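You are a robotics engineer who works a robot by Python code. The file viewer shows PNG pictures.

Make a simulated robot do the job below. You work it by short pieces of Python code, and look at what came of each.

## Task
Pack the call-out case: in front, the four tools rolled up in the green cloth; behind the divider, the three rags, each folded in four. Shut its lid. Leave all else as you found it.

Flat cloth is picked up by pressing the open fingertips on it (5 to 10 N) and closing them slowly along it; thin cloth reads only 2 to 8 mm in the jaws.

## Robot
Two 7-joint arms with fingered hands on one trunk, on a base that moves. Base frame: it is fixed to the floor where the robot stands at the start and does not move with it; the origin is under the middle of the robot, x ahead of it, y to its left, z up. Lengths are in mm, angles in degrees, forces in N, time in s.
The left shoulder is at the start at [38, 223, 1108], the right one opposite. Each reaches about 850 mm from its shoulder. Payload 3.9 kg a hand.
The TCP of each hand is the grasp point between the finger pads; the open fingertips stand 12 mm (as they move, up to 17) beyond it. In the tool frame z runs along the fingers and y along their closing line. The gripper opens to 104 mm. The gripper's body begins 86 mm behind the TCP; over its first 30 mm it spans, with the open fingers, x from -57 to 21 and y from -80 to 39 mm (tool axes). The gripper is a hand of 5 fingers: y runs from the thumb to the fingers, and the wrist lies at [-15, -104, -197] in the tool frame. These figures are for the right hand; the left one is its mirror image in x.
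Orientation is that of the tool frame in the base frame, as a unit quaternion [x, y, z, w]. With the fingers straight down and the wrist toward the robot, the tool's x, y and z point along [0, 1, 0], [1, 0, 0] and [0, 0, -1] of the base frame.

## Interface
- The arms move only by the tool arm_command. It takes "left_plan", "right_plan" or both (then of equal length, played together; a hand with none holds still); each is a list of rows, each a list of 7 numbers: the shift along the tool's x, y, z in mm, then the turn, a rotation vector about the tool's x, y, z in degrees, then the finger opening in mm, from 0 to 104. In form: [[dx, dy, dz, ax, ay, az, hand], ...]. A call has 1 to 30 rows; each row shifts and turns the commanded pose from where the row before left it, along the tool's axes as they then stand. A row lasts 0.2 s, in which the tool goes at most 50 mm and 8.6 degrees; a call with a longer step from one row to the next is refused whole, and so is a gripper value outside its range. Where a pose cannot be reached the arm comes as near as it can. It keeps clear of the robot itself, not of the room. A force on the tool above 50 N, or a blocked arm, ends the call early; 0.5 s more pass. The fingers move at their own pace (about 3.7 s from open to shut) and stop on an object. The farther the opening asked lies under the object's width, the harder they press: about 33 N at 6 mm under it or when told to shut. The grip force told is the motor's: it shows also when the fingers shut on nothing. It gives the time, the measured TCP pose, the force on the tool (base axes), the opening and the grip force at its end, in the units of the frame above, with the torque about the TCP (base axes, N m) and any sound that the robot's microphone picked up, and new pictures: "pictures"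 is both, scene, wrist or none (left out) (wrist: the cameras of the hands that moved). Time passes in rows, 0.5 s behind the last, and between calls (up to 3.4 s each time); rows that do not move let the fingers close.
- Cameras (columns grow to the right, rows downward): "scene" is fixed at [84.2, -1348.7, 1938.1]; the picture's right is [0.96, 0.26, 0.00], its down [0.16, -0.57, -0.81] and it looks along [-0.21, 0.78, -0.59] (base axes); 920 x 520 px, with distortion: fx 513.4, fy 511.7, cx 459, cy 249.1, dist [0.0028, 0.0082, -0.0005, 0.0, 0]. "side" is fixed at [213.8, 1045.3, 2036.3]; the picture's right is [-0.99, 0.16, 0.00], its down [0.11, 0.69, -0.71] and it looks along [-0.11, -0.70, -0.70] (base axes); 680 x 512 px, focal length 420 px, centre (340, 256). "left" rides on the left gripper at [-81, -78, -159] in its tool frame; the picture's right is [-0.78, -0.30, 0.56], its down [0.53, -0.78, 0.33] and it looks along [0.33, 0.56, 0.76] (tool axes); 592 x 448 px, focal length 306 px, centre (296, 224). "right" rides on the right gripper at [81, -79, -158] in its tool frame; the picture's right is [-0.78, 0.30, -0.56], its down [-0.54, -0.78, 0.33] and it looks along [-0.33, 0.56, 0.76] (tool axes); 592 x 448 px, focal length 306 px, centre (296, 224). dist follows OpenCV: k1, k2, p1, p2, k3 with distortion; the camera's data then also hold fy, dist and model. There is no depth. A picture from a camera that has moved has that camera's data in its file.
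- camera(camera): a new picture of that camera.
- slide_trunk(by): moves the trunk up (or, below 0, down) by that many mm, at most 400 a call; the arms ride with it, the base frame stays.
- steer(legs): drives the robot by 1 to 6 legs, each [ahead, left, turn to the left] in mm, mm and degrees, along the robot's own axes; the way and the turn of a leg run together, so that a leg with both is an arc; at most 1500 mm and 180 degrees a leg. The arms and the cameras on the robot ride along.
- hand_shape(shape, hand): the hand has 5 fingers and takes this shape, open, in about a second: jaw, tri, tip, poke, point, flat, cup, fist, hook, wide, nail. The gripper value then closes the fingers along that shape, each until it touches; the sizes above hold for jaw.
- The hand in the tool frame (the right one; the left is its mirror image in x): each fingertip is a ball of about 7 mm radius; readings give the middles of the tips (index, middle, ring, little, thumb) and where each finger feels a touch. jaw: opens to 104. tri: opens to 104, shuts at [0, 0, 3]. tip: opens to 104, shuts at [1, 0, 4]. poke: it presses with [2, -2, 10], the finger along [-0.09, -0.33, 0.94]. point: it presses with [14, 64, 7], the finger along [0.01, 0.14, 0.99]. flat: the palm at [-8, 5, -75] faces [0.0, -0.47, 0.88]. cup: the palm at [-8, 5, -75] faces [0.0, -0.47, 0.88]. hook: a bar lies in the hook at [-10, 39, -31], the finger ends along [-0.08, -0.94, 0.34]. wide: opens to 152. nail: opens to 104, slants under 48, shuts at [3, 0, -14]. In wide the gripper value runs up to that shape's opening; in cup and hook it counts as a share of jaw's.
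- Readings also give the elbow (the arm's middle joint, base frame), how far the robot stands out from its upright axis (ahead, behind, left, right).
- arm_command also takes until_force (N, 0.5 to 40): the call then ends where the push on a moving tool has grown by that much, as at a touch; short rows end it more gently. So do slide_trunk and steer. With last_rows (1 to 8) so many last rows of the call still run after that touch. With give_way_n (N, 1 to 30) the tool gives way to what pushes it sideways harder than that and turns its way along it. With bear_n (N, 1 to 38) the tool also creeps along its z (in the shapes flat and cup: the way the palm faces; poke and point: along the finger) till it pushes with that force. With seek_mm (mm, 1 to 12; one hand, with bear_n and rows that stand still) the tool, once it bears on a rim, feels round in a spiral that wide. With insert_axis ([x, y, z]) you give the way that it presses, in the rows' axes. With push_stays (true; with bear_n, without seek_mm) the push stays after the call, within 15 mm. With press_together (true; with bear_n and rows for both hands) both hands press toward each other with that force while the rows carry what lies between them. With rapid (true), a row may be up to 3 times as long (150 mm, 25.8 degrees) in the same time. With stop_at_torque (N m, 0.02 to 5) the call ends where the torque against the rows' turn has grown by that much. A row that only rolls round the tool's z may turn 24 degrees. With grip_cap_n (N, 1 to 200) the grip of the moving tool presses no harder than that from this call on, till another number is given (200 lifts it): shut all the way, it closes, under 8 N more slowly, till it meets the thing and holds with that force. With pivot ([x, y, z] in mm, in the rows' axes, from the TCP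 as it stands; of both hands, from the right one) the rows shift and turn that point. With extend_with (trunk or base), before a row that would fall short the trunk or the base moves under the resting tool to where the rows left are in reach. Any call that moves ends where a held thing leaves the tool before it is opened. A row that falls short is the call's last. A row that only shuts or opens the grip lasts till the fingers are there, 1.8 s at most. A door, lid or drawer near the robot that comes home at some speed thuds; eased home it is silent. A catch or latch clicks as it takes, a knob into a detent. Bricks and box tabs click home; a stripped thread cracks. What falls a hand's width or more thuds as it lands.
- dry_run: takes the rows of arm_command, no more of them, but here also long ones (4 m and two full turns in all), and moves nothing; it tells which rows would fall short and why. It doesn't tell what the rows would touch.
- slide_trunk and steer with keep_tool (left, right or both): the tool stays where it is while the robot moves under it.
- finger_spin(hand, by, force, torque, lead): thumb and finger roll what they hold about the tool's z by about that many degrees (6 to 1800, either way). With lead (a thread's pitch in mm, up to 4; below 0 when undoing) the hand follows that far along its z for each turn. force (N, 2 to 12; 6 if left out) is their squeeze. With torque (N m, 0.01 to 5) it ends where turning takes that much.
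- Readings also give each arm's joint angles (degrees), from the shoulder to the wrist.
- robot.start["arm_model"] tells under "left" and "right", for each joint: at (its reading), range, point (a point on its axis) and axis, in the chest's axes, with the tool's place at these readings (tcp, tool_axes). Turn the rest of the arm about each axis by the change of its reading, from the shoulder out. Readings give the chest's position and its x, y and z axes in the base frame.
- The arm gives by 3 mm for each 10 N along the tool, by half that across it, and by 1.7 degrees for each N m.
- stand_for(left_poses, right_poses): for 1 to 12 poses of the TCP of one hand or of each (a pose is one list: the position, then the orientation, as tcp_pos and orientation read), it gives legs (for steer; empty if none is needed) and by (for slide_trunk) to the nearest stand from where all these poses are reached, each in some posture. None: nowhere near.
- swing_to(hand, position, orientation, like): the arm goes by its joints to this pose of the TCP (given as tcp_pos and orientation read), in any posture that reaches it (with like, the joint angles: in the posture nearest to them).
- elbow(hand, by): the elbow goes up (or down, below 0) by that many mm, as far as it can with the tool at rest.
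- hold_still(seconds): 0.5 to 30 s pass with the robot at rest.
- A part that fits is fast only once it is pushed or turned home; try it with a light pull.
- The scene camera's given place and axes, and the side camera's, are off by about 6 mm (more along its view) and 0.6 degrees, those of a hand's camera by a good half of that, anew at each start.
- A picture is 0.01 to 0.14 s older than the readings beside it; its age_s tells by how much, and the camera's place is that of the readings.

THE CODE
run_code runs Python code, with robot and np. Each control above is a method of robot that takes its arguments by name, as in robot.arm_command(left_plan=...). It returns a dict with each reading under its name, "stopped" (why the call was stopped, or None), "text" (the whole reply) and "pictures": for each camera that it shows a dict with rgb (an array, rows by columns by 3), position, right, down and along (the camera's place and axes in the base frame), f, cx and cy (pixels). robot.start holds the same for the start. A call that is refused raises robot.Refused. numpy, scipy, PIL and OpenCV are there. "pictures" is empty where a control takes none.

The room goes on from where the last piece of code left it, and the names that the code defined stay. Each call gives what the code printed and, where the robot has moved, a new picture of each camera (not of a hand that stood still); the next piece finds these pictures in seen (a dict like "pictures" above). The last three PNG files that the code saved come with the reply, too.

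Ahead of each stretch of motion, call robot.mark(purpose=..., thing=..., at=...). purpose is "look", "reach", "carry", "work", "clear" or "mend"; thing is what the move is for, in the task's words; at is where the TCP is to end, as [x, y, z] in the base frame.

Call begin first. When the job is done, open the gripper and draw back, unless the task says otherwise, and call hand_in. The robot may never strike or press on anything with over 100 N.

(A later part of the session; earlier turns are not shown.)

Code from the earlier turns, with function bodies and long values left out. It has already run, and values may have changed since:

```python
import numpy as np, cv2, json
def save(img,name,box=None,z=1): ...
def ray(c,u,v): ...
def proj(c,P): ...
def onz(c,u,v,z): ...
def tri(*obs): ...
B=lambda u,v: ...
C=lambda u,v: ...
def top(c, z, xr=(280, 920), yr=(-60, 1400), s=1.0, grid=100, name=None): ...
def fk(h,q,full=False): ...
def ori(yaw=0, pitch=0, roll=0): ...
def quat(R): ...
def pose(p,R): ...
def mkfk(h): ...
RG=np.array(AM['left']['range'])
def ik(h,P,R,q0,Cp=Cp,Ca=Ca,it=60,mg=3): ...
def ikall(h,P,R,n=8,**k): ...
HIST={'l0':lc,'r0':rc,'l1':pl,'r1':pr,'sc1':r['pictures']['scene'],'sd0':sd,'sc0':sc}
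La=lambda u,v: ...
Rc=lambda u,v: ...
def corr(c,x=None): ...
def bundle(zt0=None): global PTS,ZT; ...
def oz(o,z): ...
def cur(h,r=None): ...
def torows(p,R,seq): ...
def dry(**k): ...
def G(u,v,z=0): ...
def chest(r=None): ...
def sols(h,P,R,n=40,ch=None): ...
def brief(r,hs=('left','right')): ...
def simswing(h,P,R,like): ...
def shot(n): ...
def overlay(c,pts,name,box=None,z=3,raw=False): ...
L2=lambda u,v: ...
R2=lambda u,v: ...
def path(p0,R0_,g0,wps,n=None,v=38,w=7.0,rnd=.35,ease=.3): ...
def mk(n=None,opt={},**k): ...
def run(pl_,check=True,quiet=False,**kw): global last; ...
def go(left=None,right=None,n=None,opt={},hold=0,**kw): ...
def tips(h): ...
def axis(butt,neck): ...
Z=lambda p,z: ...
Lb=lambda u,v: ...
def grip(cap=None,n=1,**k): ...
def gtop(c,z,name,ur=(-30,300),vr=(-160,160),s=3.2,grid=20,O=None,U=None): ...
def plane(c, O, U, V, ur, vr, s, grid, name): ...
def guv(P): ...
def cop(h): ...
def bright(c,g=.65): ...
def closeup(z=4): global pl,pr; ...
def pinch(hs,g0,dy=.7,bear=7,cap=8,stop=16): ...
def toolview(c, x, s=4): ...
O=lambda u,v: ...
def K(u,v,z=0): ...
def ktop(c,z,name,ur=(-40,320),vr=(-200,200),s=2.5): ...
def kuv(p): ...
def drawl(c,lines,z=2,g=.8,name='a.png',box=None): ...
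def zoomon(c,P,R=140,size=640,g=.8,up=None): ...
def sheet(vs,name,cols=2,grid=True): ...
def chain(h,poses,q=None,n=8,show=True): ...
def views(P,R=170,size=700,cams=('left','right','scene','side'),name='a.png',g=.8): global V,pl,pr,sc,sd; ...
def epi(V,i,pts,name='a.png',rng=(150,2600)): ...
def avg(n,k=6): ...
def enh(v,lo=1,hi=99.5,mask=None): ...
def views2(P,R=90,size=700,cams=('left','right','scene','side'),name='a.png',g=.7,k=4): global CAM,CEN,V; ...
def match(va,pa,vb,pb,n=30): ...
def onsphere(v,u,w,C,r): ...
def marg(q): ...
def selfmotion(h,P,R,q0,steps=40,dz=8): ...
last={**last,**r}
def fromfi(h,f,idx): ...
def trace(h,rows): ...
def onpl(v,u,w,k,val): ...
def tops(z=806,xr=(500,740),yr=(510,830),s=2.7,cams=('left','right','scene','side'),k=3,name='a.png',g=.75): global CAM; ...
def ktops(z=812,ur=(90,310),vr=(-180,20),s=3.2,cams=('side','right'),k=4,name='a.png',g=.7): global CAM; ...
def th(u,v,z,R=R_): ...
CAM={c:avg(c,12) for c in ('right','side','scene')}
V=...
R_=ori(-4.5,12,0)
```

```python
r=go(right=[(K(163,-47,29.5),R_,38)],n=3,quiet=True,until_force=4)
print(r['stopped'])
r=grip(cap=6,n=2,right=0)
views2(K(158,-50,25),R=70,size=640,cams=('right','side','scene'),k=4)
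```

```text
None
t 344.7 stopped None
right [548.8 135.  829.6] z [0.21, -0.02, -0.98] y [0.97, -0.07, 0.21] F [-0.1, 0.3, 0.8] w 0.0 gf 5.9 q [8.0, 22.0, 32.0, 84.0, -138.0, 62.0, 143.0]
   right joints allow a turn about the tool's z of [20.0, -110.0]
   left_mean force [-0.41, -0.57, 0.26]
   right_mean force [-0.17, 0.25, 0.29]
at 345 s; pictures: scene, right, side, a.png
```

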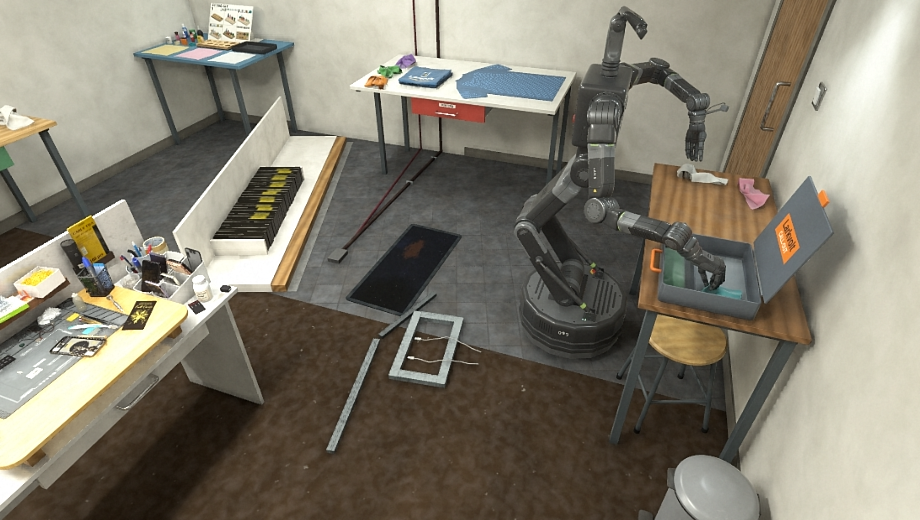

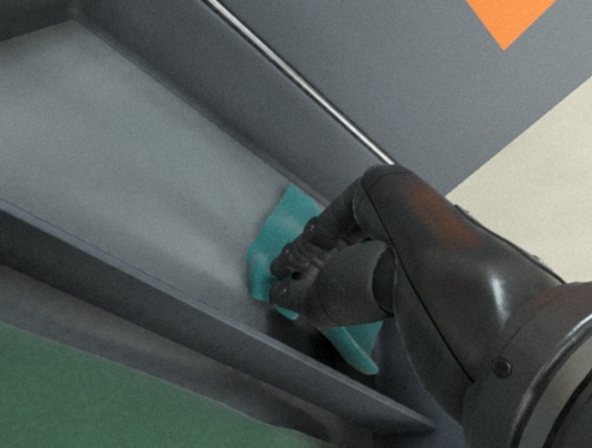

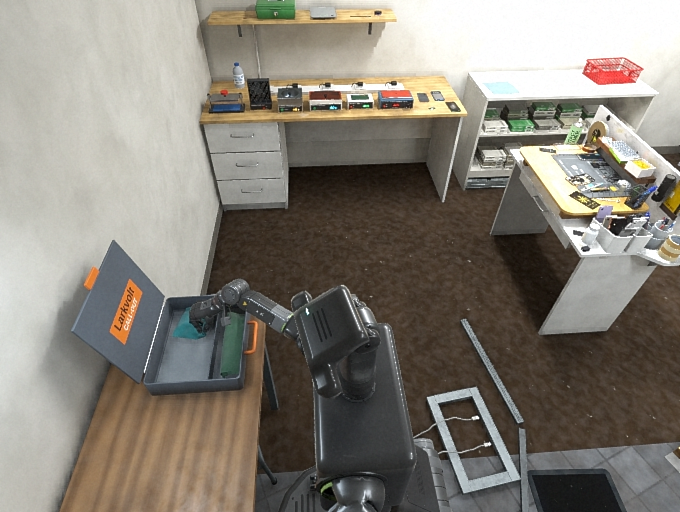

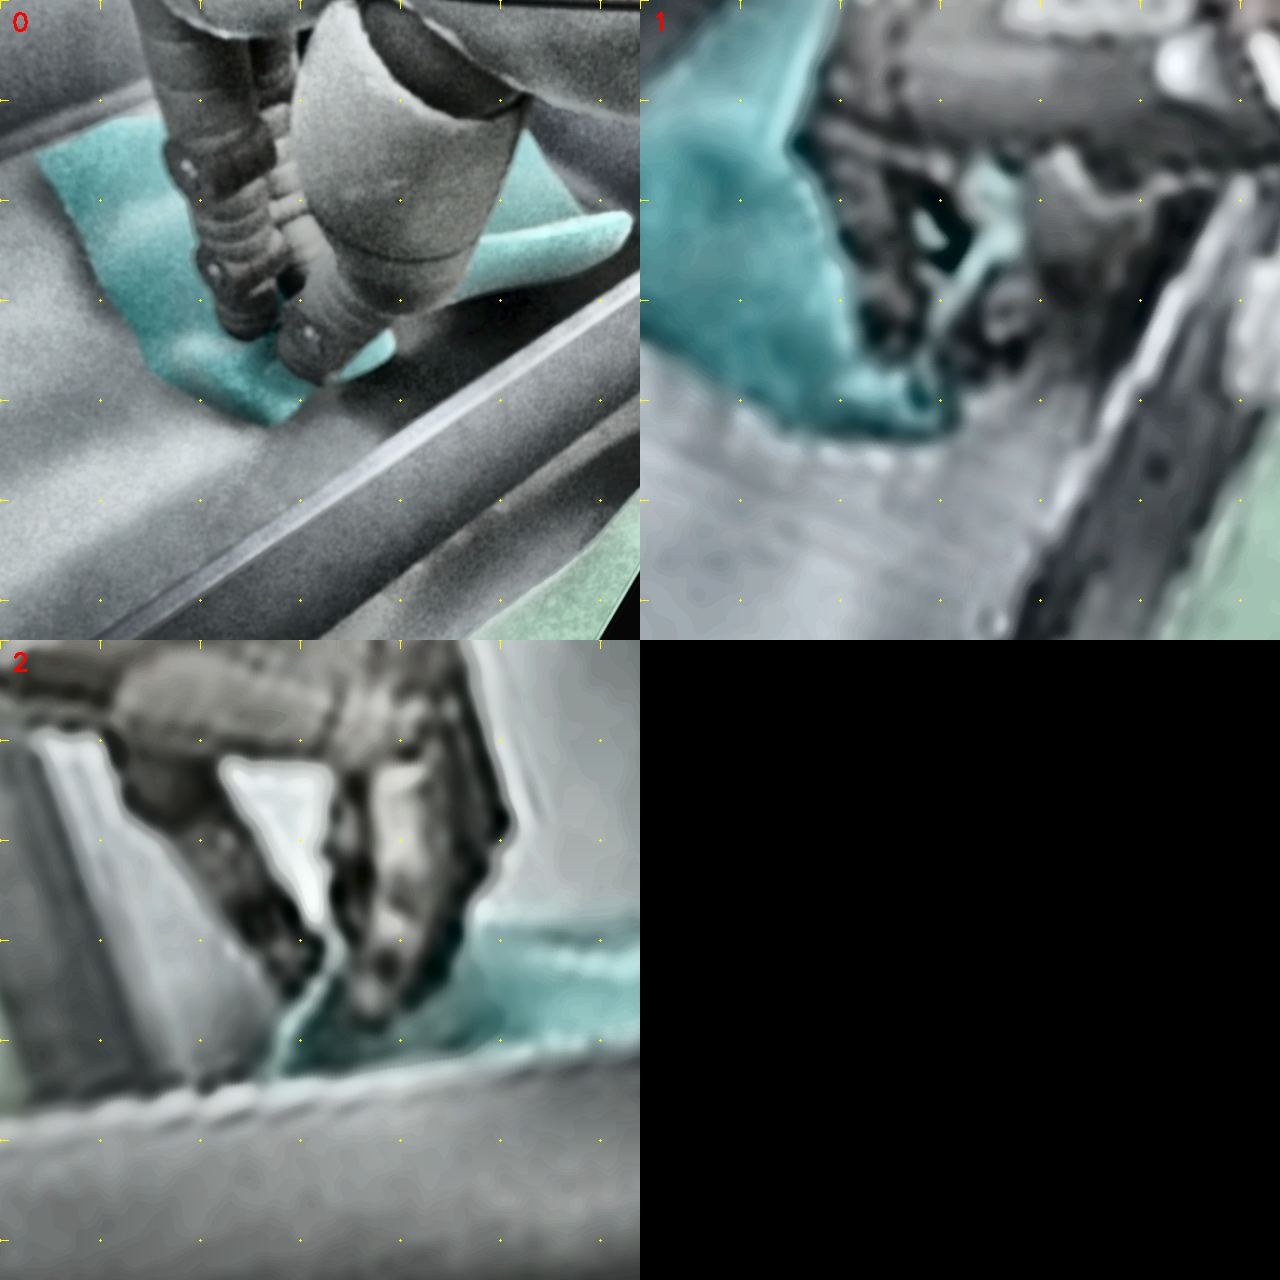

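```python
r=go(right=[(K(168,-45,64),ori(-4.5,16,0),0)],n=5,hold=2)
views2(K(170,-50,35),R=90,size=640,cams=('right','side','scene'),k=4)
```

```text
t 346.2 stopped None
right [553.6 137.3 863.2] z [0.27, -0.02, -0.96] y [0.96, -0.07, 0.27] F [-0.2, 0.0, -0.2] w 0.0 gf 6.3 q [8.0, 22.0, 33.0, 89.0, -136.0, 63.0, 145.0]
   right joints allow a turn about the tool's z of [20.0, -310.0]
   left_mean force [-0.45, -0.53, 0.26]
   right_mean force [-0.07, 0.06, -0.24]
at 346 s; pictures: scene, right, side, a.png
```

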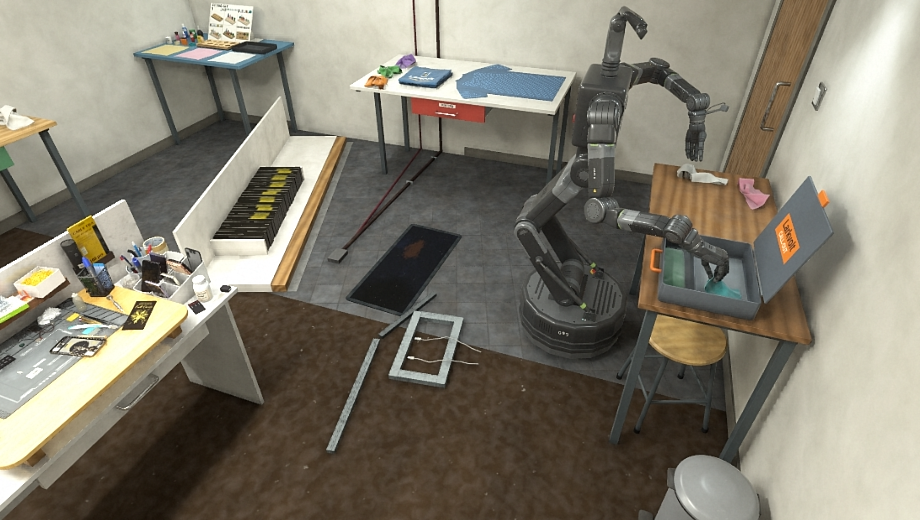

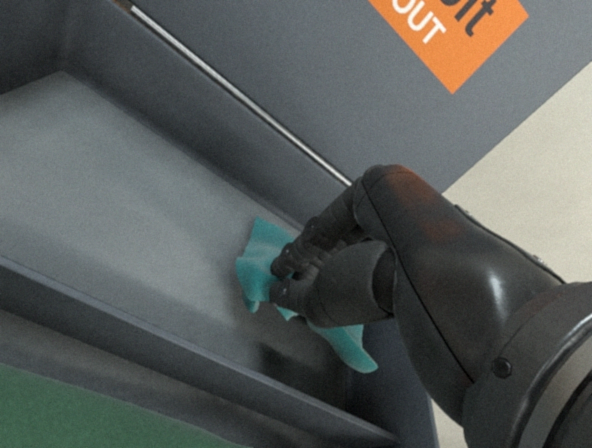

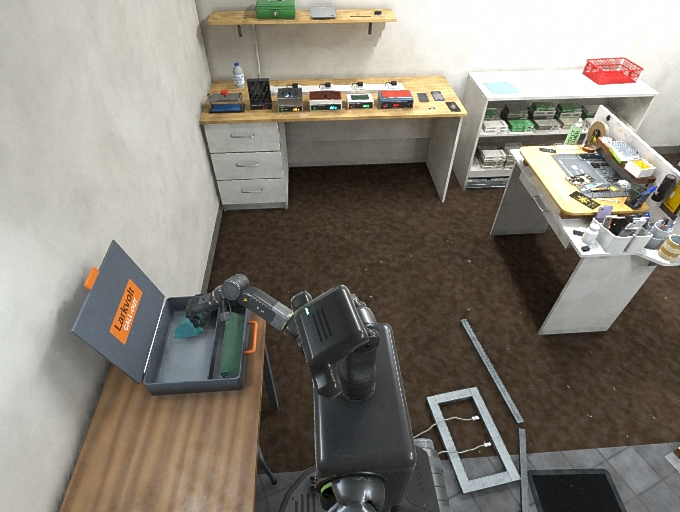

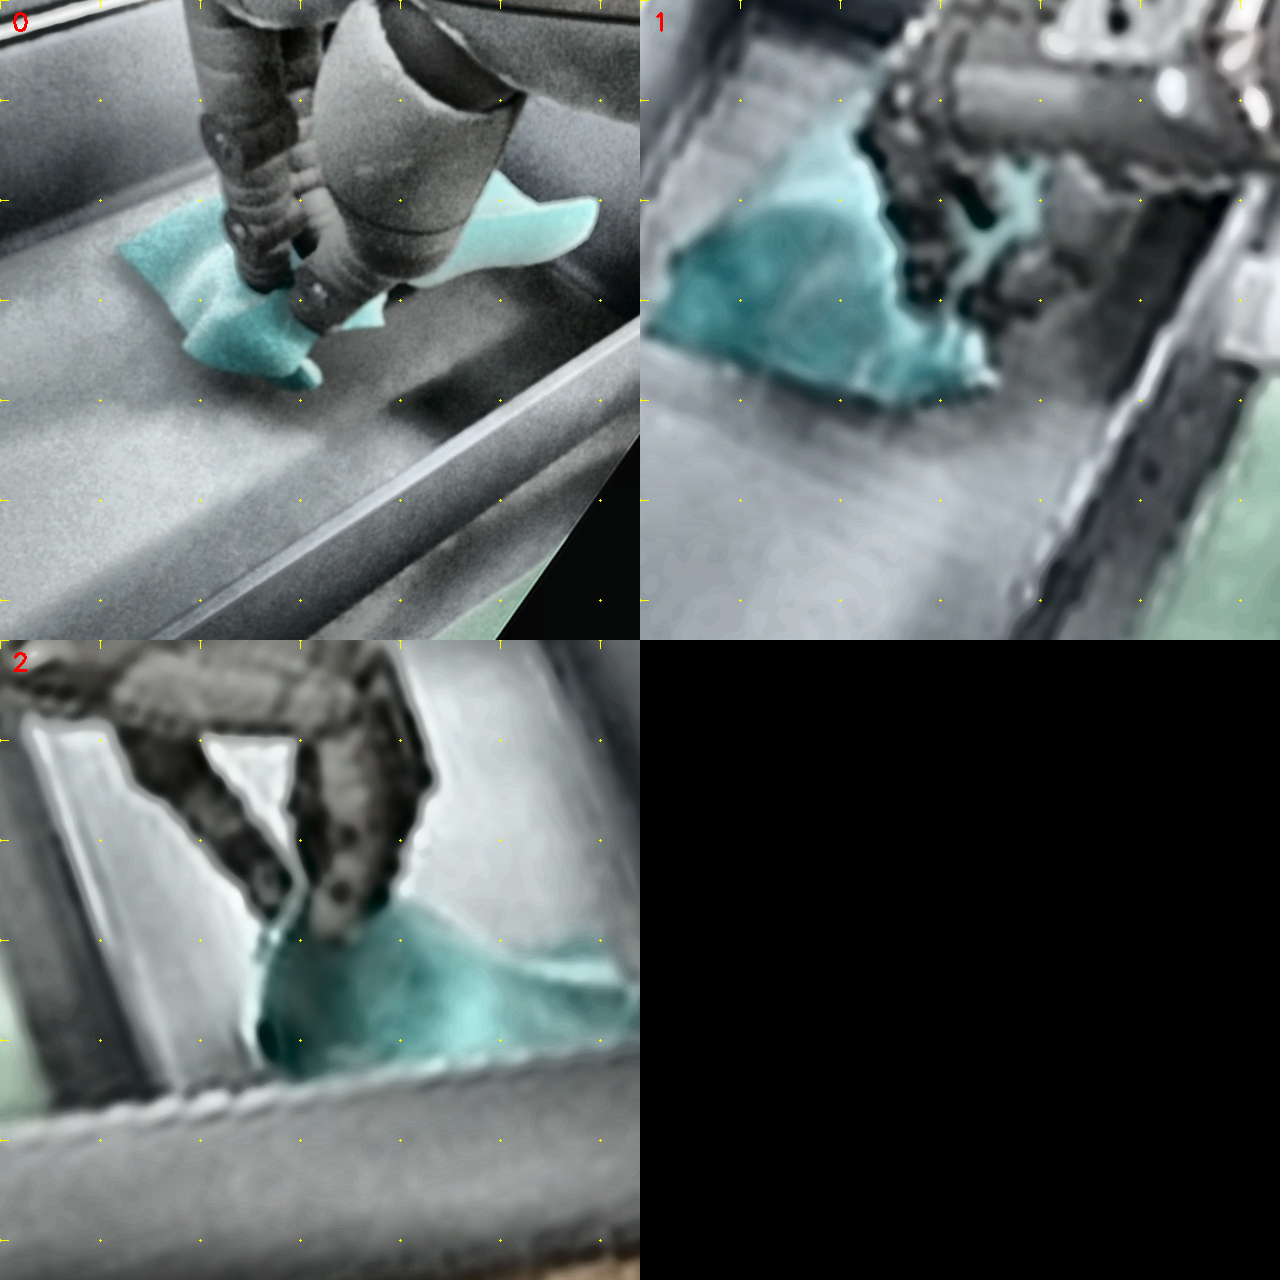

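```python
CAM={c:avg(c,12) for c in ('right','side','scene')}
HIST['teal_in3']=dict(CAM)
V=[enh(zoomon(CAM['right'],K(175,-50,35),55,1000,.6))]
sheet(V,'a.png',cols=1)
v0=zoomon(CAM['right'],K(170,-50,35),90,640,.7)
for nm,uv in dict(tip=(383,326),flap=(318,383),farleft=(118,247),kink=(185,348)).items():
    print(nm,[kuv(onz(v0,*uv,z)).tolist() for z in (806,825,845)])
```

```text
tip [[177.5, -81.0, 6.0], [164.6, -69.2, 25.0], [151.1, -56.7, 45.0]]
flap [[170.7, -49.7, 6.0], [158.5, -41.0, 25.0], [145.6, -31.8, 45.0]]
farleft [[264.1, -27.6, 6.0], [242.6, -21.0, 25.0], [220.0, -14.1, 45.0]]
kink [[207.3, -23.5, 6.0], [191.4, -17.3, 25.0], [174.8, -10.9, 45.0]]
at 346 s; pictures: a.png
```

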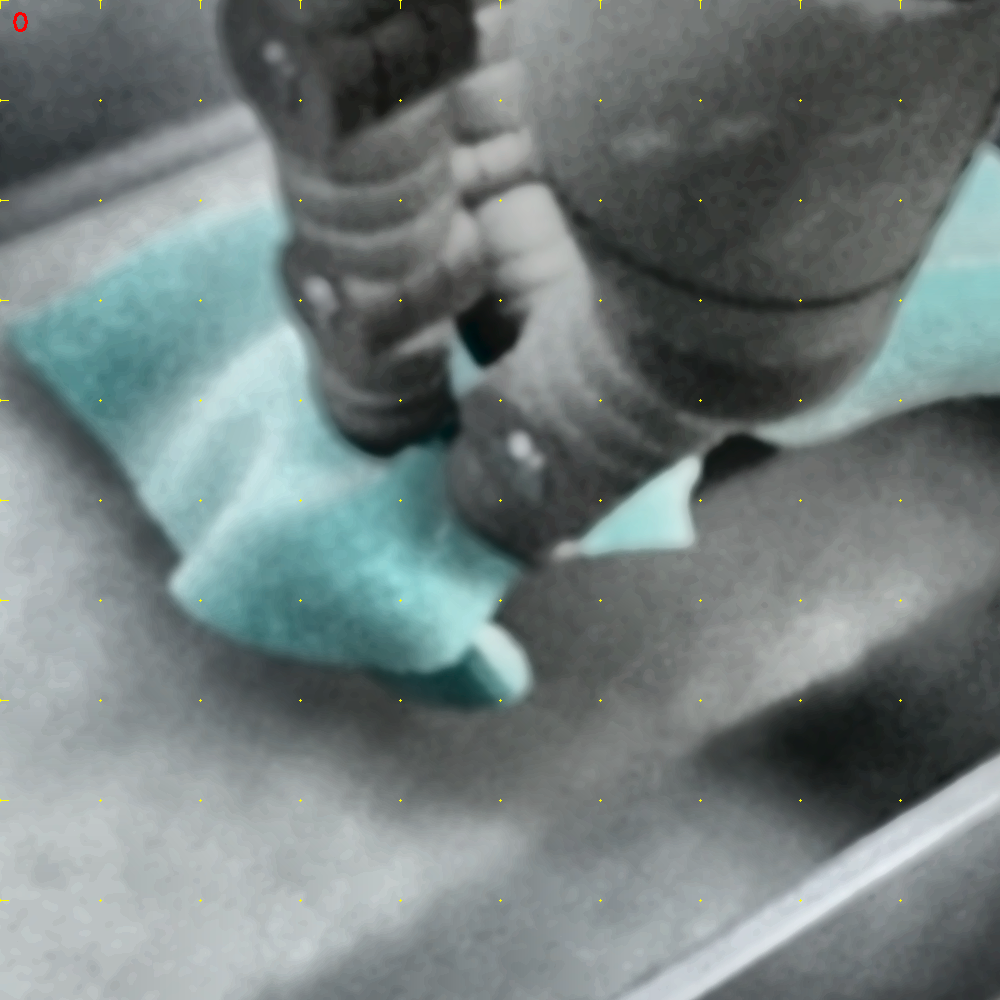

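```python
robot.mark(purpose='mend',thing='teal rag with a corner tucked under',at=K(185,-35,175).tolist())
r=go(right=[(K(190,-42,110),ori(-4.5,16,0),0),(K(185,-35,175),ori(-4.5,16,0),0)],opt=dict(v=16,w=4),hold=3,grip_cap_n=10)
views2(K(185,-50,115),R=110,size=640,cams=('right','side','scene'),k=4)
```

```text
t 348.5 stopped None
right [571.3 145.9 975.2] z [0.28, -0.02, -0.96] y [0.96, -0.07, 0.28] F [-0.2, 0.1, -0.2] w 0.0 gf 9.9 q [16.0, 28.0, 31.0, 99.0, -140.0, 77.0, 157.0]
   right joints allow a turn about the tool's z of [20.0, -350.0]
   left_mean force [-0.47, -0.57, 0.24]
   right_mean force [-0.09, 0.09, -0.2]
at 349 s; pictures: scene, right, side, a.png
```

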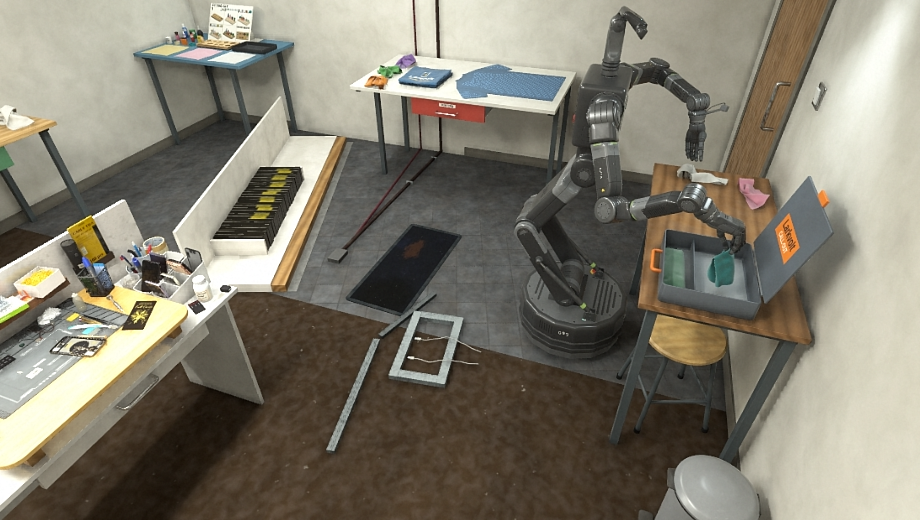

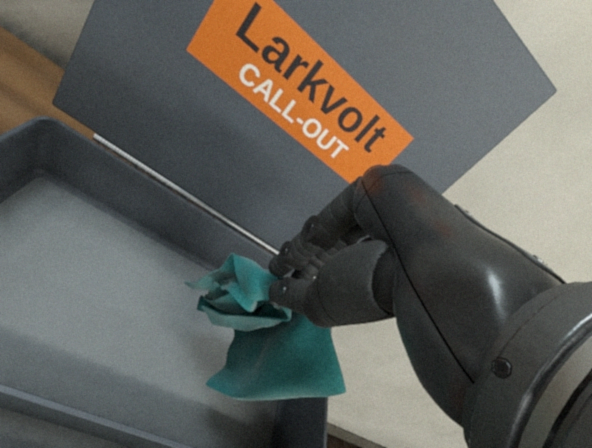

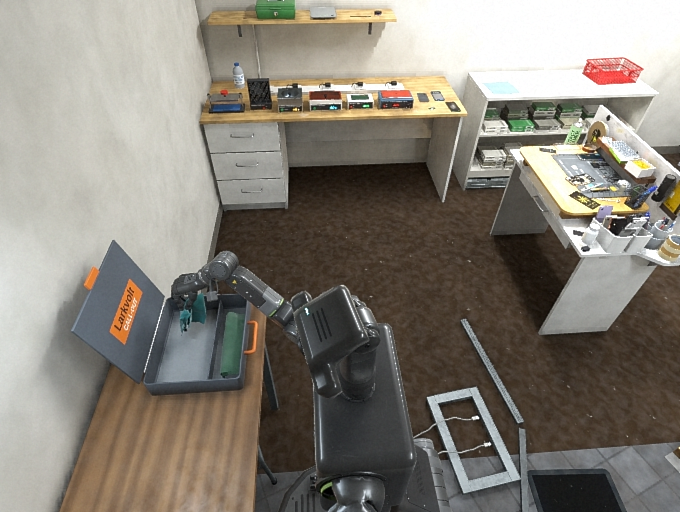

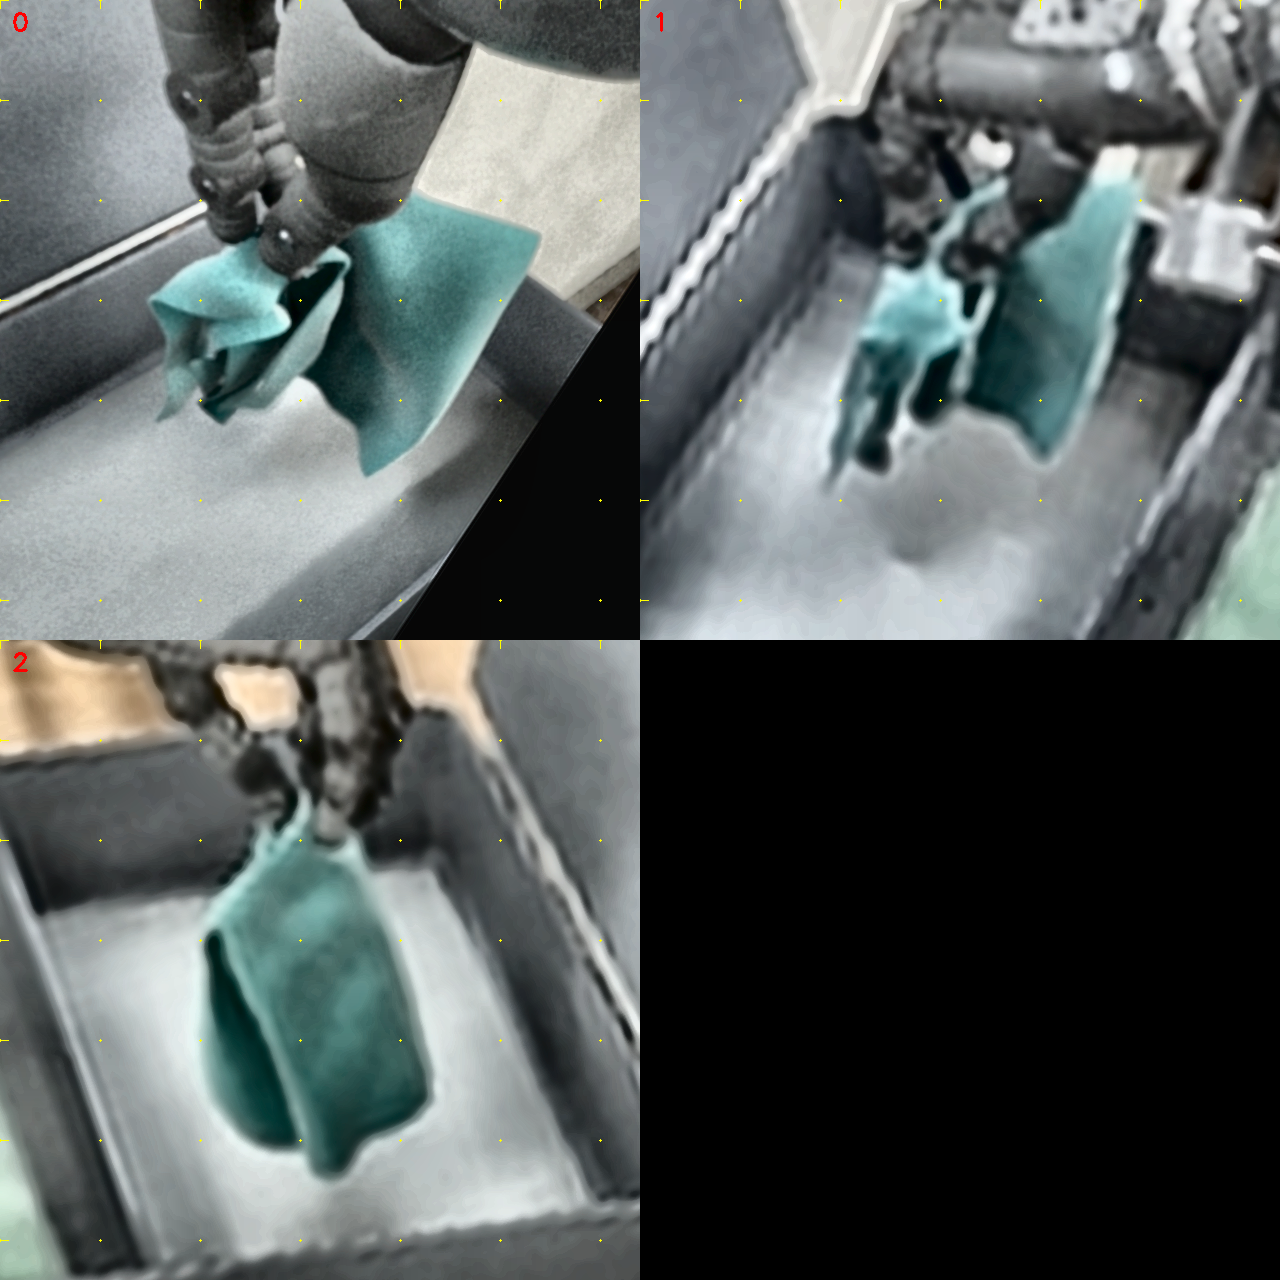

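```python
CAM={c:avg(c,12) for c in ('right','side','scene')}
HIST['teal_in4']=dict(CAM)
P_=K(185,-25,110)
V=[enh(zoomon(CAM['right'],P_,70,900,.5)),enh(zoomon(CAM['side'],P_,100,900,.5))]
sheet(V,'a.png',cols=2)
```

```text
at 350 s; pictures: a.png
```

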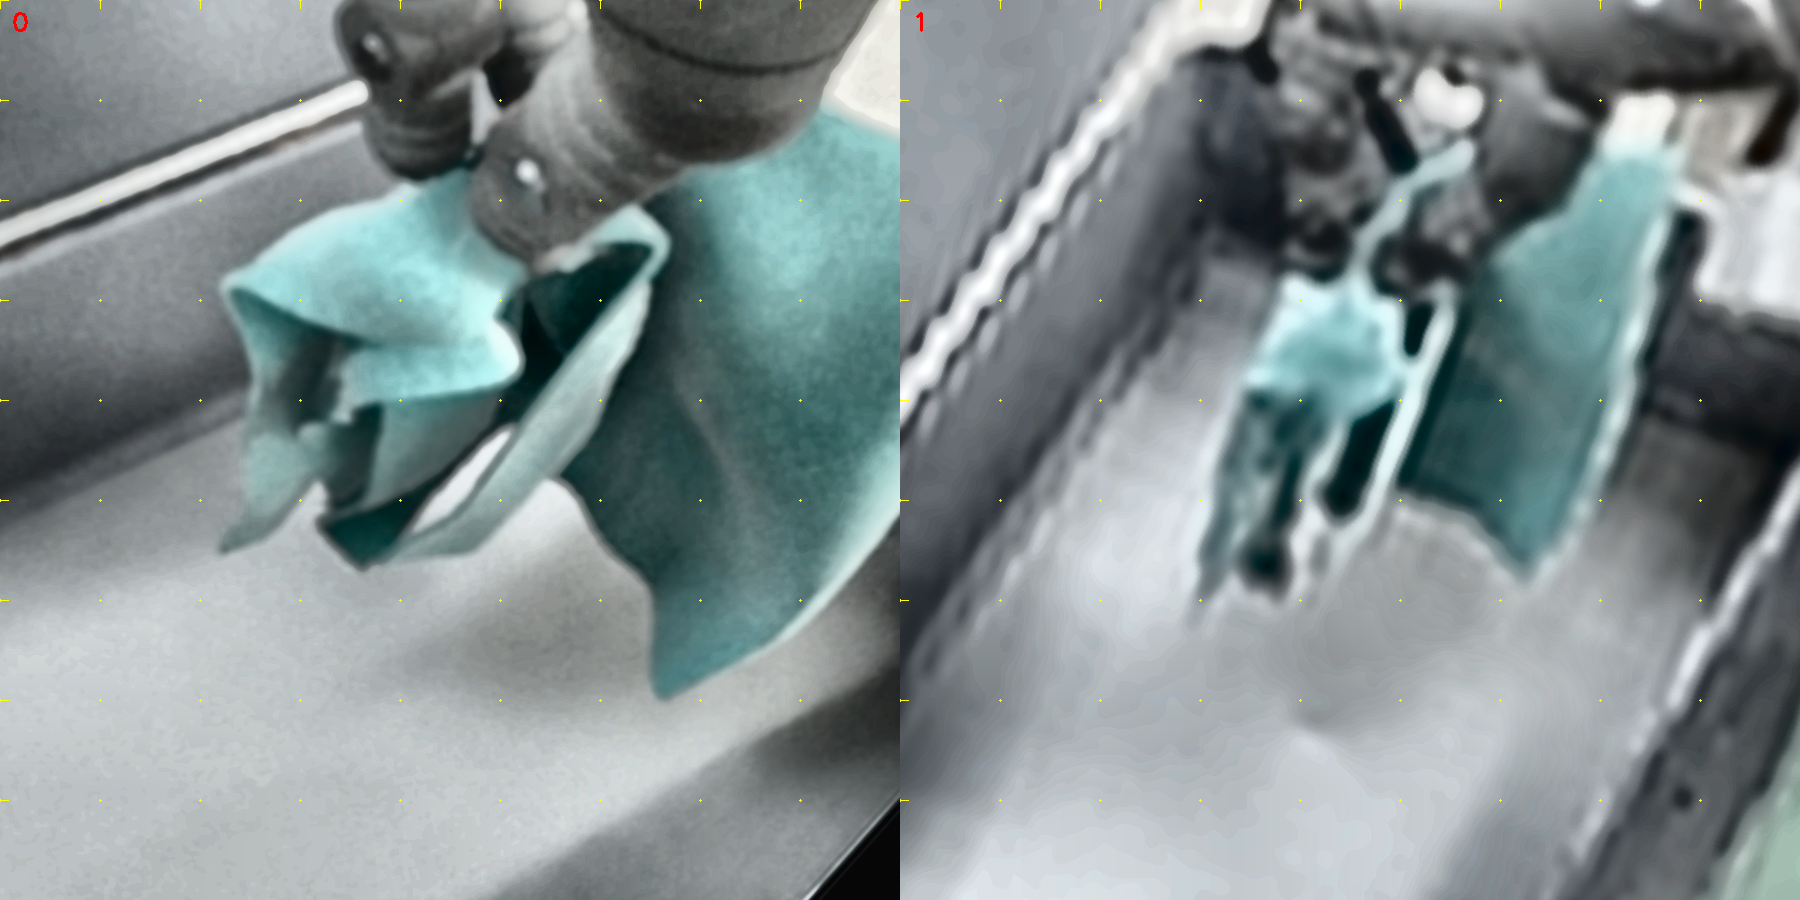

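```python
for nm,a,b in [('farleft',(222,550),(293,622)),('nearleft',(365,568),(400,600)),('right',(665,697),(625,578)),('loop',(660,240),(548,292)),('farwave',(226,286),(345,388))]:
    P,e=tri((V[0],*a),(V[1],*b));print(nm,kuv(P),e)
print(kuv(cur('right')[0]))
for pitch in (5,0,-5):
    print('pitch',pitch)
    R_=ori(-4.5,pitch,0)
    chain('right',[(K(70,-50,190),ori(-4.5,16,0)),(K(120,-50,150),ori(-4.5,10,0)),(K(200,-50,80),R_),(K(238,-52,30),R_)])
```

```text
farleft [208.9   7.3  73.2] [0.9, 0.9]
nearleft [193.  -12.7  69.5] [2.4, 2.4]
right [152.5 -50.1  55.3] [0.1, 0.1]
loop [173.1 -49.3 149.7] [3.7, 3.7]
farwave [196.6   2.4 153.1] [0.1, 0.1]
[184.6 -34.7 175.2]
pitch 5
right [456. 140. 990.] q [1.0, 27.0, 48.0, 115.0, -129.0, 86.0, 155.0] err 0.3 elbow [125. 292. 959.] wrist [ 301.  137. 1151.]
right [506. 136. 950.] q [7.0, 29.0, 37.0, 104.0, -137.0, 83.0, 156.0] err 0.1 elbow [158. 282. 967.] wrist [ 368.  132. 1126.]
right [585. 129. 880.] q [20.0, 28.0, 24.0, 81.0, -144.0, 72.0, 153.0] err 0.0 elbow [220. 283. 982.] wrist [ 463.  124. 1067.]
right [623. 124. 830.] q [26.0, 26.0, 21.0, 65.0, -146.0, 62.0, 147.0] err 0.2 elbow [252. 290. 992.] wrist [ 501.  119. 1017.]
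pitch 0
right [456. 140. 990.] q [1.0, 27.0, 48.0, 115.0, -129.0, 86.0, 155.0] err 0.3 elbow [125. 292. 959.] wrist [ 301.  137. 1151.]
right [506. 136. 950.] q [7.0, 29.0, 37.0, 104.0, -137.0, 83.0, 156.0] err 0.1 elbow [158. 282. 967.] wrist [ 368.  132. 1126.]
right [585. 129. 880.] q [23.0, 30.0, 21.0, 78.0, -146.0, 76.0, 155.0] err 0.0 elbow [232. 275. 992.] wrist [ 480.  123. 1077.]
right [623. 124. 830.] q [29.0, 28.0, 17.0, 61.0, -148.0, 65.0, 150.0] err 0.2 elbow [ 264.  283. 1004.] wrist [ 518.  118. 1027.]
pitch -5
right [456. 140. 990.] q [1.0, 27.0, 48.0, 115.0, -129.0, 86.0, 155.0] err 0.3 elbow [125. 292. 959.] wrist [ 301.  137. 1151.]
right [506. 136. 950.] q [7.0, 29.0, 37.0, 104.0, -137.0, 83.0, 156.0] err 0.1 elbow [158. 282. 967.] wrist [ 368.  132. 1126.]
right [585. 129. 880.] q [26.0, 31.0, 17.0, 74.0, -148.0, 80.0, 157.0] err 0.0 elbow [ 245.  268. 1004.] wrist [ 498.  121. 1086.]
right [623. 124. 830.] q [33.0, 29.0, 14.0, 57.0, -150.0, 69.0, 152.0] err 0.3 elbow [ 279.  277. 1017.] wrist [ 535.  117. 1036.]
at 350 s; pictures: none, as the robot has not moved
```

```python
W=[(K(68,-100,180),ori(-4.5,20,0),0),(K(84,-106,142),ori(-4.5,18,0),0),(K(150,-90,116),ori(-4.5,14,0),0),(K(205,-68,72),ori(-4.5,10,0),0),(K(240,-50,33),ori(-4.5,9,0),0)]
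chain('right',[w[:2] for w in W])
robot.mark(purpose='mend',thing='teal rag folded in four',at=K(240,-50,33).tolist())
r=go(right=W[:1],opt=dict(v=20,w=4),hold=1,quiet=True)
r=go(right=W[1:],opt=dict(v=14,w=4))
views2(K(190,-75,25),R=115,size=640,cams=('right','side','scene'),k=4)
```

```text
right [450.  90. 980.] q [0.0, 28.0, 53.0, 105.0, -123.0, 81.0, 146.0] err 0.0 elbow [121. 283. 964.] wrist [ 284.   88. 1130.]
right [465.  83. 942.] q [2.0, 28.0, 49.0, 99.0, -126.0, 77.0, 142.0] err 0.1 elbow [128. 286. 962.] wrist [ 305.   80. 1097.]
right [532.  94. 916.] q [11.0, 29.0, 38.0, 90.0, -134.0, 73.0, 145.0] err 0.2 elbow [175. 281. 971.] wrist [ 383.   90. 1082.]
right [589. 111. 872.] q [19.0, 27.0, 28.0, 77.0, -141.0, 67.0, 146.0] err 0.2 elbow [219. 289. 978.] wrist [ 451.  107. 1048.]
right [625. 126. 833.] q [24.0, 24.0, 24.0, 67.0, -145.0, 60.0, 144.0] err 0.1 elbow [247. 300. 983.] wrist [ 491.  122. 1011.]
t 356.7 stopped None
right [626.3 125.3 832.8] z [0.16, -0.01, -0.99] y [0.98, -0.08, 0.16] F [-0.6, 0.3, 0.2] w 0.0 gf 9.9 q [24.0, 24.0, 24.0, 67.0, -144.0, 60.0, 144.0]
   right joints allow a turn about the tool's z of [20.0, -50.0]
at 357 s; pictures: scene, right, side, a.png
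```

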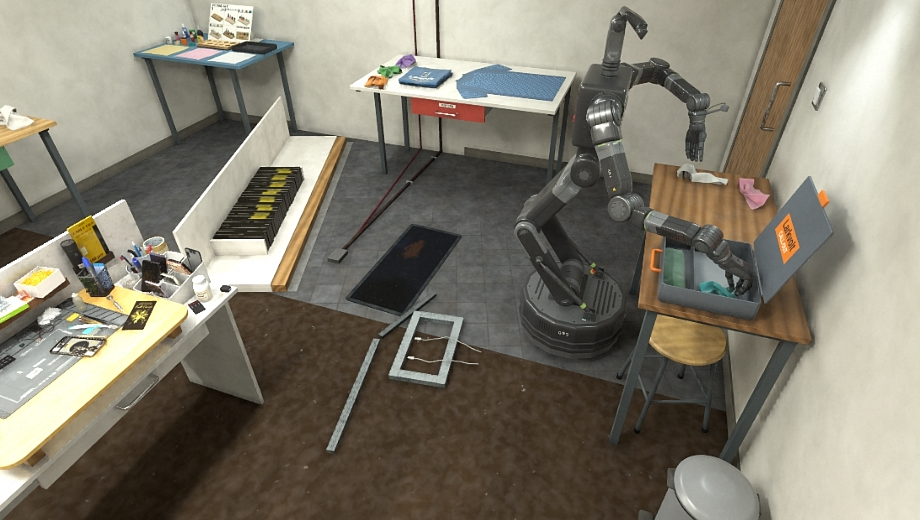

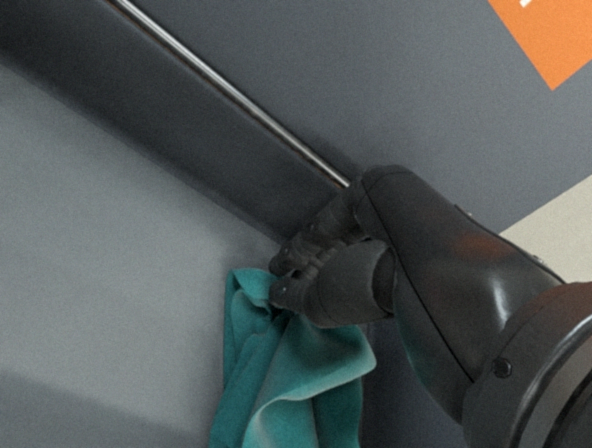

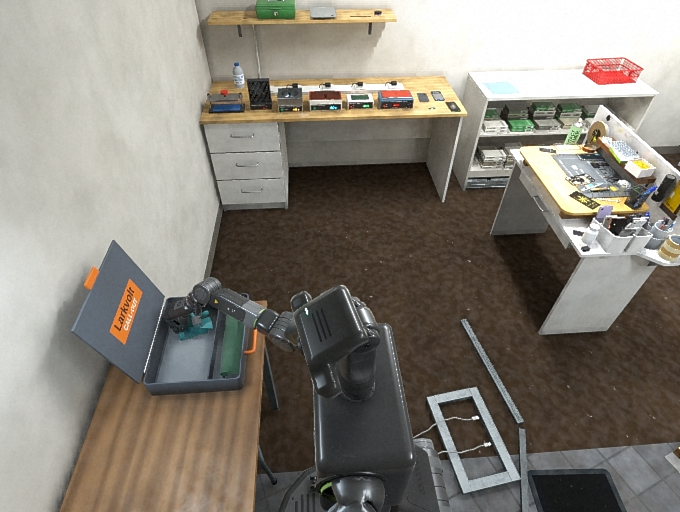

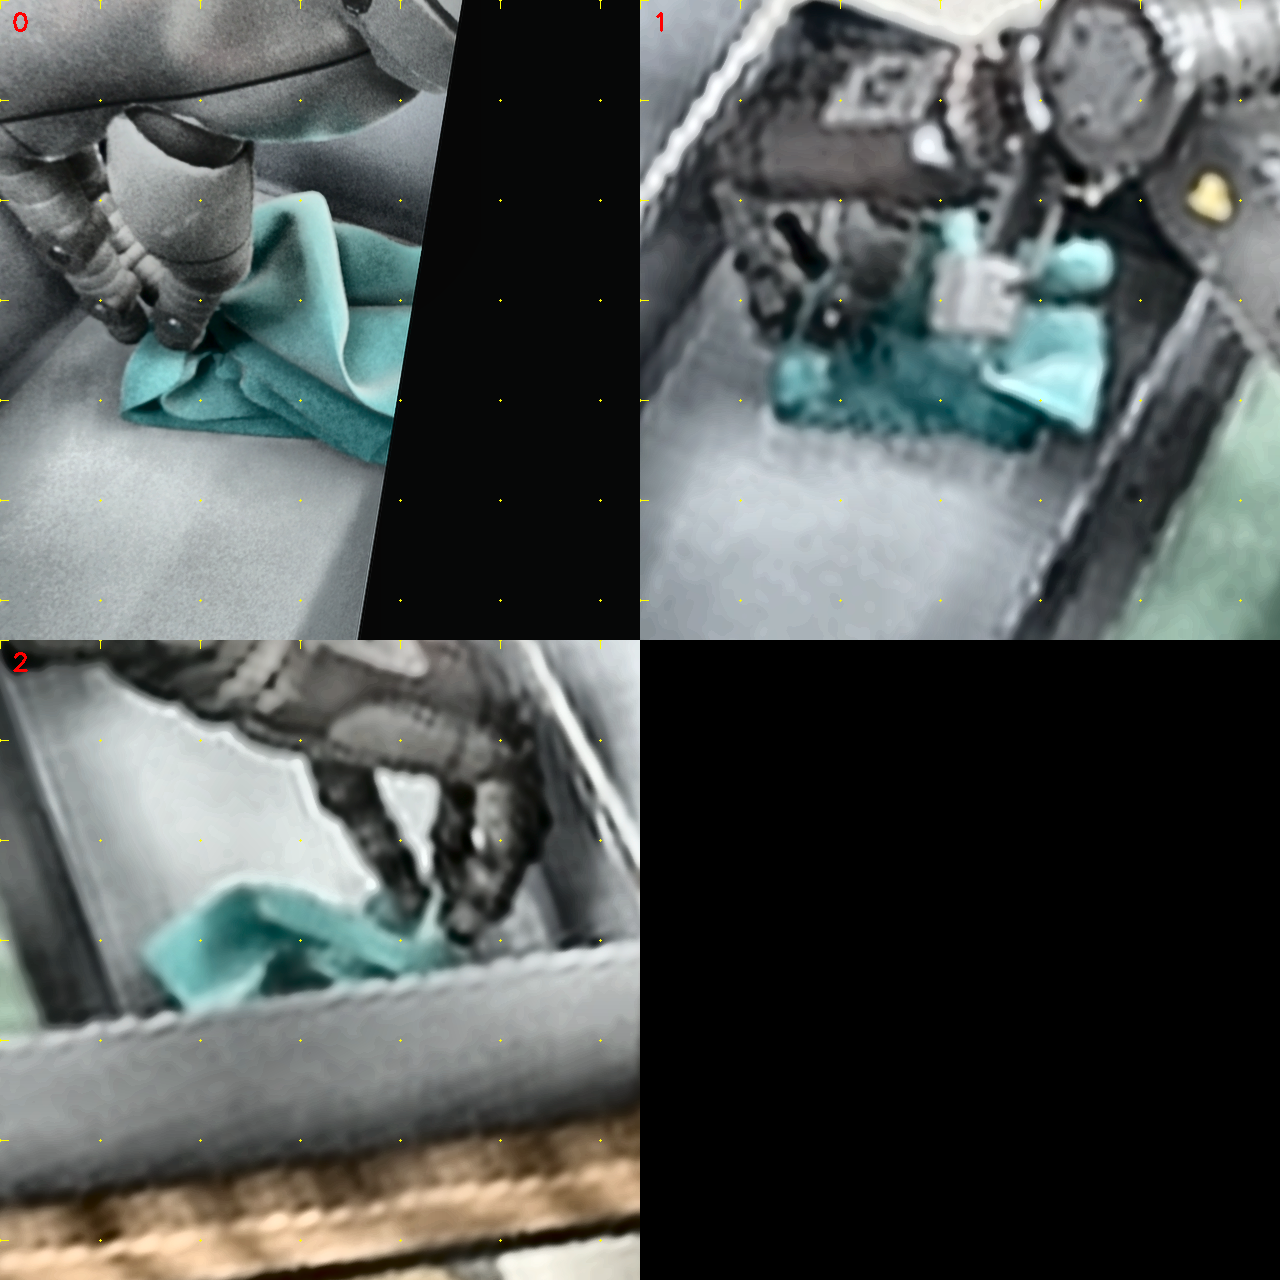

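```python
print(RG)
print(last['robot x, y, heading'],last['chest position'],last['trunk travel left (down, up)'],last['stands out'])
q=chain('right',[(K(200,-40,120),ori(-4.5,15,0)),(K(150,40,230),ori(-4.5,30,0)),((540,380,1090),ori(-4.5,42,0))])
_q=last['right_joint angles'];last['right_joint angles']=q
for like in ([50,35,-85,110,20,-70,75],[30,25,-40,110,25,-60,40],[20,20,-10,115,30,-55,10]):
    simswing('right',np.array([570,560,1130.]),ori(10,35,0),np.array(like,float))
last['right_joint angles']=_q
```

```text
[[ -66.  170.]
 [ -23.  147.]
 [-147.  147.]
 [   2.  144.]
 [-164.  164.]
 [-115.  115.]
 [-172.  172.]]
[128.1, 676.1, -4.4] [101.4, 679.7, 1245.1] [-359.0, 33.0] [580.0, 330.0, 580.0, 580.0]
right [586. 139. 920.] q [16.0, 25.0, 30.0, 90.0, -141.0, 70.0, 151.0] err 0.2 elbow [207. 301. 967.] wrist [ 434.  136. 1083.]
right [ 543.  223. 1030.] q [8.0, 16.0, 35.0, 122.0, -140.0, 75.0, 161.0] err 0.0 elbow [172. 345. 939.] wrist [ 353.  223. 1149.]
right [ 540.  380. 1090.] q [8.0, -5.0, 19.0, 141.0, -161.0, 71.0, 163.0] err 14.6 elbow [184. 470. 923.] wrist [ 342.  371. 1162.]
right [ 70.  45. -72. 138.  14. -81.  73.] 0.010814968464833595
   [ 552.  376. 1085.] [0.67, -0.03, -0.74] wrist [ 342.  371. 1162.]
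   [ 567.  486. 1237.] [0.93, 0.22, -0.3] wrist [ 363.  401. 1202.]
   [ 507.  572. 1347.] [0.85, 0.52, 0.1] wrist [ 373.  433. 1234.]
   [ 440.  611. 1412.] [0.63, 0.69, 0.36] wrist [ 375.  465. 1255.]
   [ 417.  622. 1442.] [0.5, 0.74, 0.45] wrist [ 374.  492. 1265.]
   [ 450.  635. 1435.] [0.56, 0.74, 0.36] wrist [ 371.  511. 1266.]
   [ 513.  649. 1374.] [0.71, 0.7, 0.06] wrist [ 371.  522. 1258.]
   [ 566.  633. 1261.] [0.76, 0.51, -0.41] wrist [ 373.  522. 1246.]
   [ 570.  560. 1130.] [0.56, 0.1, -0.82] wrist [ 377.  511. 1232.]
right [ 40.  28. -39. 138.   8. -87.  42.] 0.0018268179576409116
   [ 552.  376. 1085.] [0.67, -0.03, -0.74] wrist [ 342.  371. 1162.]
   [ 569.  454. 1212.] [0.93, 0.13, -0.33] wrist [ 357.  390. 1184.]
   [ 531.  507. 1320.] [0.95, 0.31, 0.1] wrist [ 367.  410. 1203.]
   [ 486.  516. 1392.] [0.83, 0.36, 0.42] wrist [ 373.  430. 1219.]
   [ 477.  499. 1424.] [0.79, 0.3, 0.53] wrist [ 377.  450. 1230.]
   [ 514.  491. 1414.] [0.87, 0.25, 0.42] wrist [ 378.  469. 1237.]
   [ 568.  510. 1355.] [0.96, 0.26, 0.07] wrist [ 378.  486. 1239.]
   [ 596.  545. 1252.] [0.88, 0.26, -0.41] wrist [ 378.  500. 1237.]
   [ 570.  560. 1130.] [0.56, 0.1, -0.82] wrist [ 377.  511. 1232.]
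right [ 28.  10. -25. 138.   2. -89.  20.] 0.001179316540317757
   [ 552.  376. 1085.] [0.67, -0.03, -0.74] wrist [ 342.  371. 1162.]
   [ 569.  441. 1201.] [0.94, 0.08, -0.34] wrist [ 354.  387. 1176.]
   [ 539.  476. 1306.] [0.98, 0.18, 0.1] wrist [ 363.  404. 1188.]
   [ 501.  467. 1375.] [0.9, 0.13, 0.42] wrist [ 370.  422. 1200.]
   [ 494.  432. 1399.] [0.87, -0.01, 0.49] wrist [ 375.  440. 1210.]
   [ 529.  412. 1376.] [0.94, -0.1, 0.31] wrist [ 378.  458. 1219.]
   [ 580.  435. 1315.] [1.0, -0.03, -0.05] wrist [ 379.  476. 1225.]
   [ 602.  497. 1226.] [0.87, 0.09, -0.48] wrist [ 379.  494. 1230.]
   [ 570.  560. 1130.] [0.56, 0.1, -0.82] wrist [ 377.  511. 1232.]
at 357 s; pictures: none, as the robot has not moved
```

```python
_q=last['right_joint angles']
q=chain('right',[(K(205,-55,120),ori(-4.5,25,0)),(K(190,-55,235),ori(-4.5,58,0))])
last['right_joint angles']=q
for P,R_,like in [((640,560,1120),ori(5,55,0),[55,35,-75,110,20,-50,70]),((660,540,1120),ori(5,55,0),[45,25,-50,110,20,-50,50]),((660,540,1120),ori(5,55,0),[70,45,-85,110,20,-50,80])]:
    simswing('right',np.array(P,float),R_,np.array(like,float))
last['right_joint angles']=_q
```

```text
right [590. 124. 920.] q [13.0, 23.0, 34.0, 89.0, -133.0, 61.0, 142.0] err 0.3 elbow [193. 309. 959.] wrist [ 411.  123. 1055.]
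right [ 575.  125. 1035.] q [9.0, 15.0, 46.0, 98.0, -103.0, 49.0, 120.0] err 0.0 elbow [177. 348. 939.] wrist [ 352.  128. 1051.]
right [ 53.  39. -69. 126. -23. -69.  77.] 0.01582014064731711
   [ 575.  125. 1035.] [0.85, -0.07, -0.53] wrist [ 352.  128. 1051.]
   [ 636.  192. 1148.] [0.96, -0.03, -0.27] wrist [ 418.  177. 1102.]
   [ 663.  269. 1240.] [1.0, 0.04, -0.04] wrist [ 463.  238. 1146.]
   [ 671.  344. 1302.] [0.99, 0.12, 0.1] wrist [ 488.  304. 1180.]
   [ 672.  413. 1330.] [0.97, 0.18, 0.14] wrist [ 496.  369. 1199.]
   [ 672.  474. 1323.] [0.97, 0.23, 0.07] wrist [ 489.  428. 1203.]
   [ 672.  524. 1282.] [0.97, 0.24, -0.09] wrist [ 472.  475. 1194.]
   [ 664.  557. 1211.] [0.93, 0.2, -0.32] wrist [ 449.  508. 1174.]
   [ 640.  560. 1120.] [0.82, 0.07, -0.57] wrist [ 421.  526. 1148.]
right [ 34.  30. -44. 123. -20. -57.  56.] 0.0020608892080309967
   [ 575.  125. 1035.] [0.85, -0.07, -0.53] wrist [ 352.  128. 1051.]
   [ 622.  175. 1123.] [0.95, -0.07, -0.3] wrist [ 402.  168. 1084.]
   [ 648.  230. 1196.] [0.99, -0.04, -0.1] wrist [ 441.  215. 1114.]
   [ 662.  284. 1246.] [1.0, -0.02, 0.02] wrist [ 467.  268. 1138.]
   [ 672.  336. 1271.] [1.0, 0.01, 0.06] wrist [ 481.  323. 1155.]
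   [ 681.  388. 1271.] [1.0, 0.03, 0.01] wrist [ 484.  376. 1164.]
   [ 687.  441. 1244.] [0.99, 0.06, -0.13] wrist [ 478.  426. 1165.]
   [ 683.  494. 1192.] [0.94, 0.09, -0.34] wrist [ 463.  470. 1160.]
   [ 660.  540. 1120.] [0.82, 0.07, -0.57] wrist [ 441.  506. 1148.]
right [ 65.  44. -81. 123. -21. -67.  88.] 0.17311539912660343
   [ 575.  125. 1035.] [0.85, -0.07, -0.53] wrist [ 352.  128. 1051.]
   [ 644.  203. 1160.] [0.97, 0.01, -0.26] wrist [ 427.  180. 1110.]
   [ 672.  291. 1260.] [0.99, 0.12, -0.03] wrist [ 476.  246. 1163.]
   [ 677.  377. 1325.] [0.97, 0.23, 0.11] wrist [ 501.  316. 1201.]
   [ 675.  453. 1352.] [0.94, 0.32, 0.14] wrist [ 507.  383. 1221.]
   [ 675.  514. 1340.] [0.93, 0.36, 0.07] wrist [ 500.  440. 1222.]
   [ 677.  556. 1291.] [0.93, 0.36, -0.1] wrist [ 484.  480. 1206.]
   [ 675.  567. 1214.] [0.9, 0.27, -0.33] wrist [ 464.  502. 1180.]
   [ 660.  540. 1120.] [0.82, 0.07, -0.57] wrist [ 441.  506. 1148.]
at 357 s; pictures: none, as the robot has not moved
```

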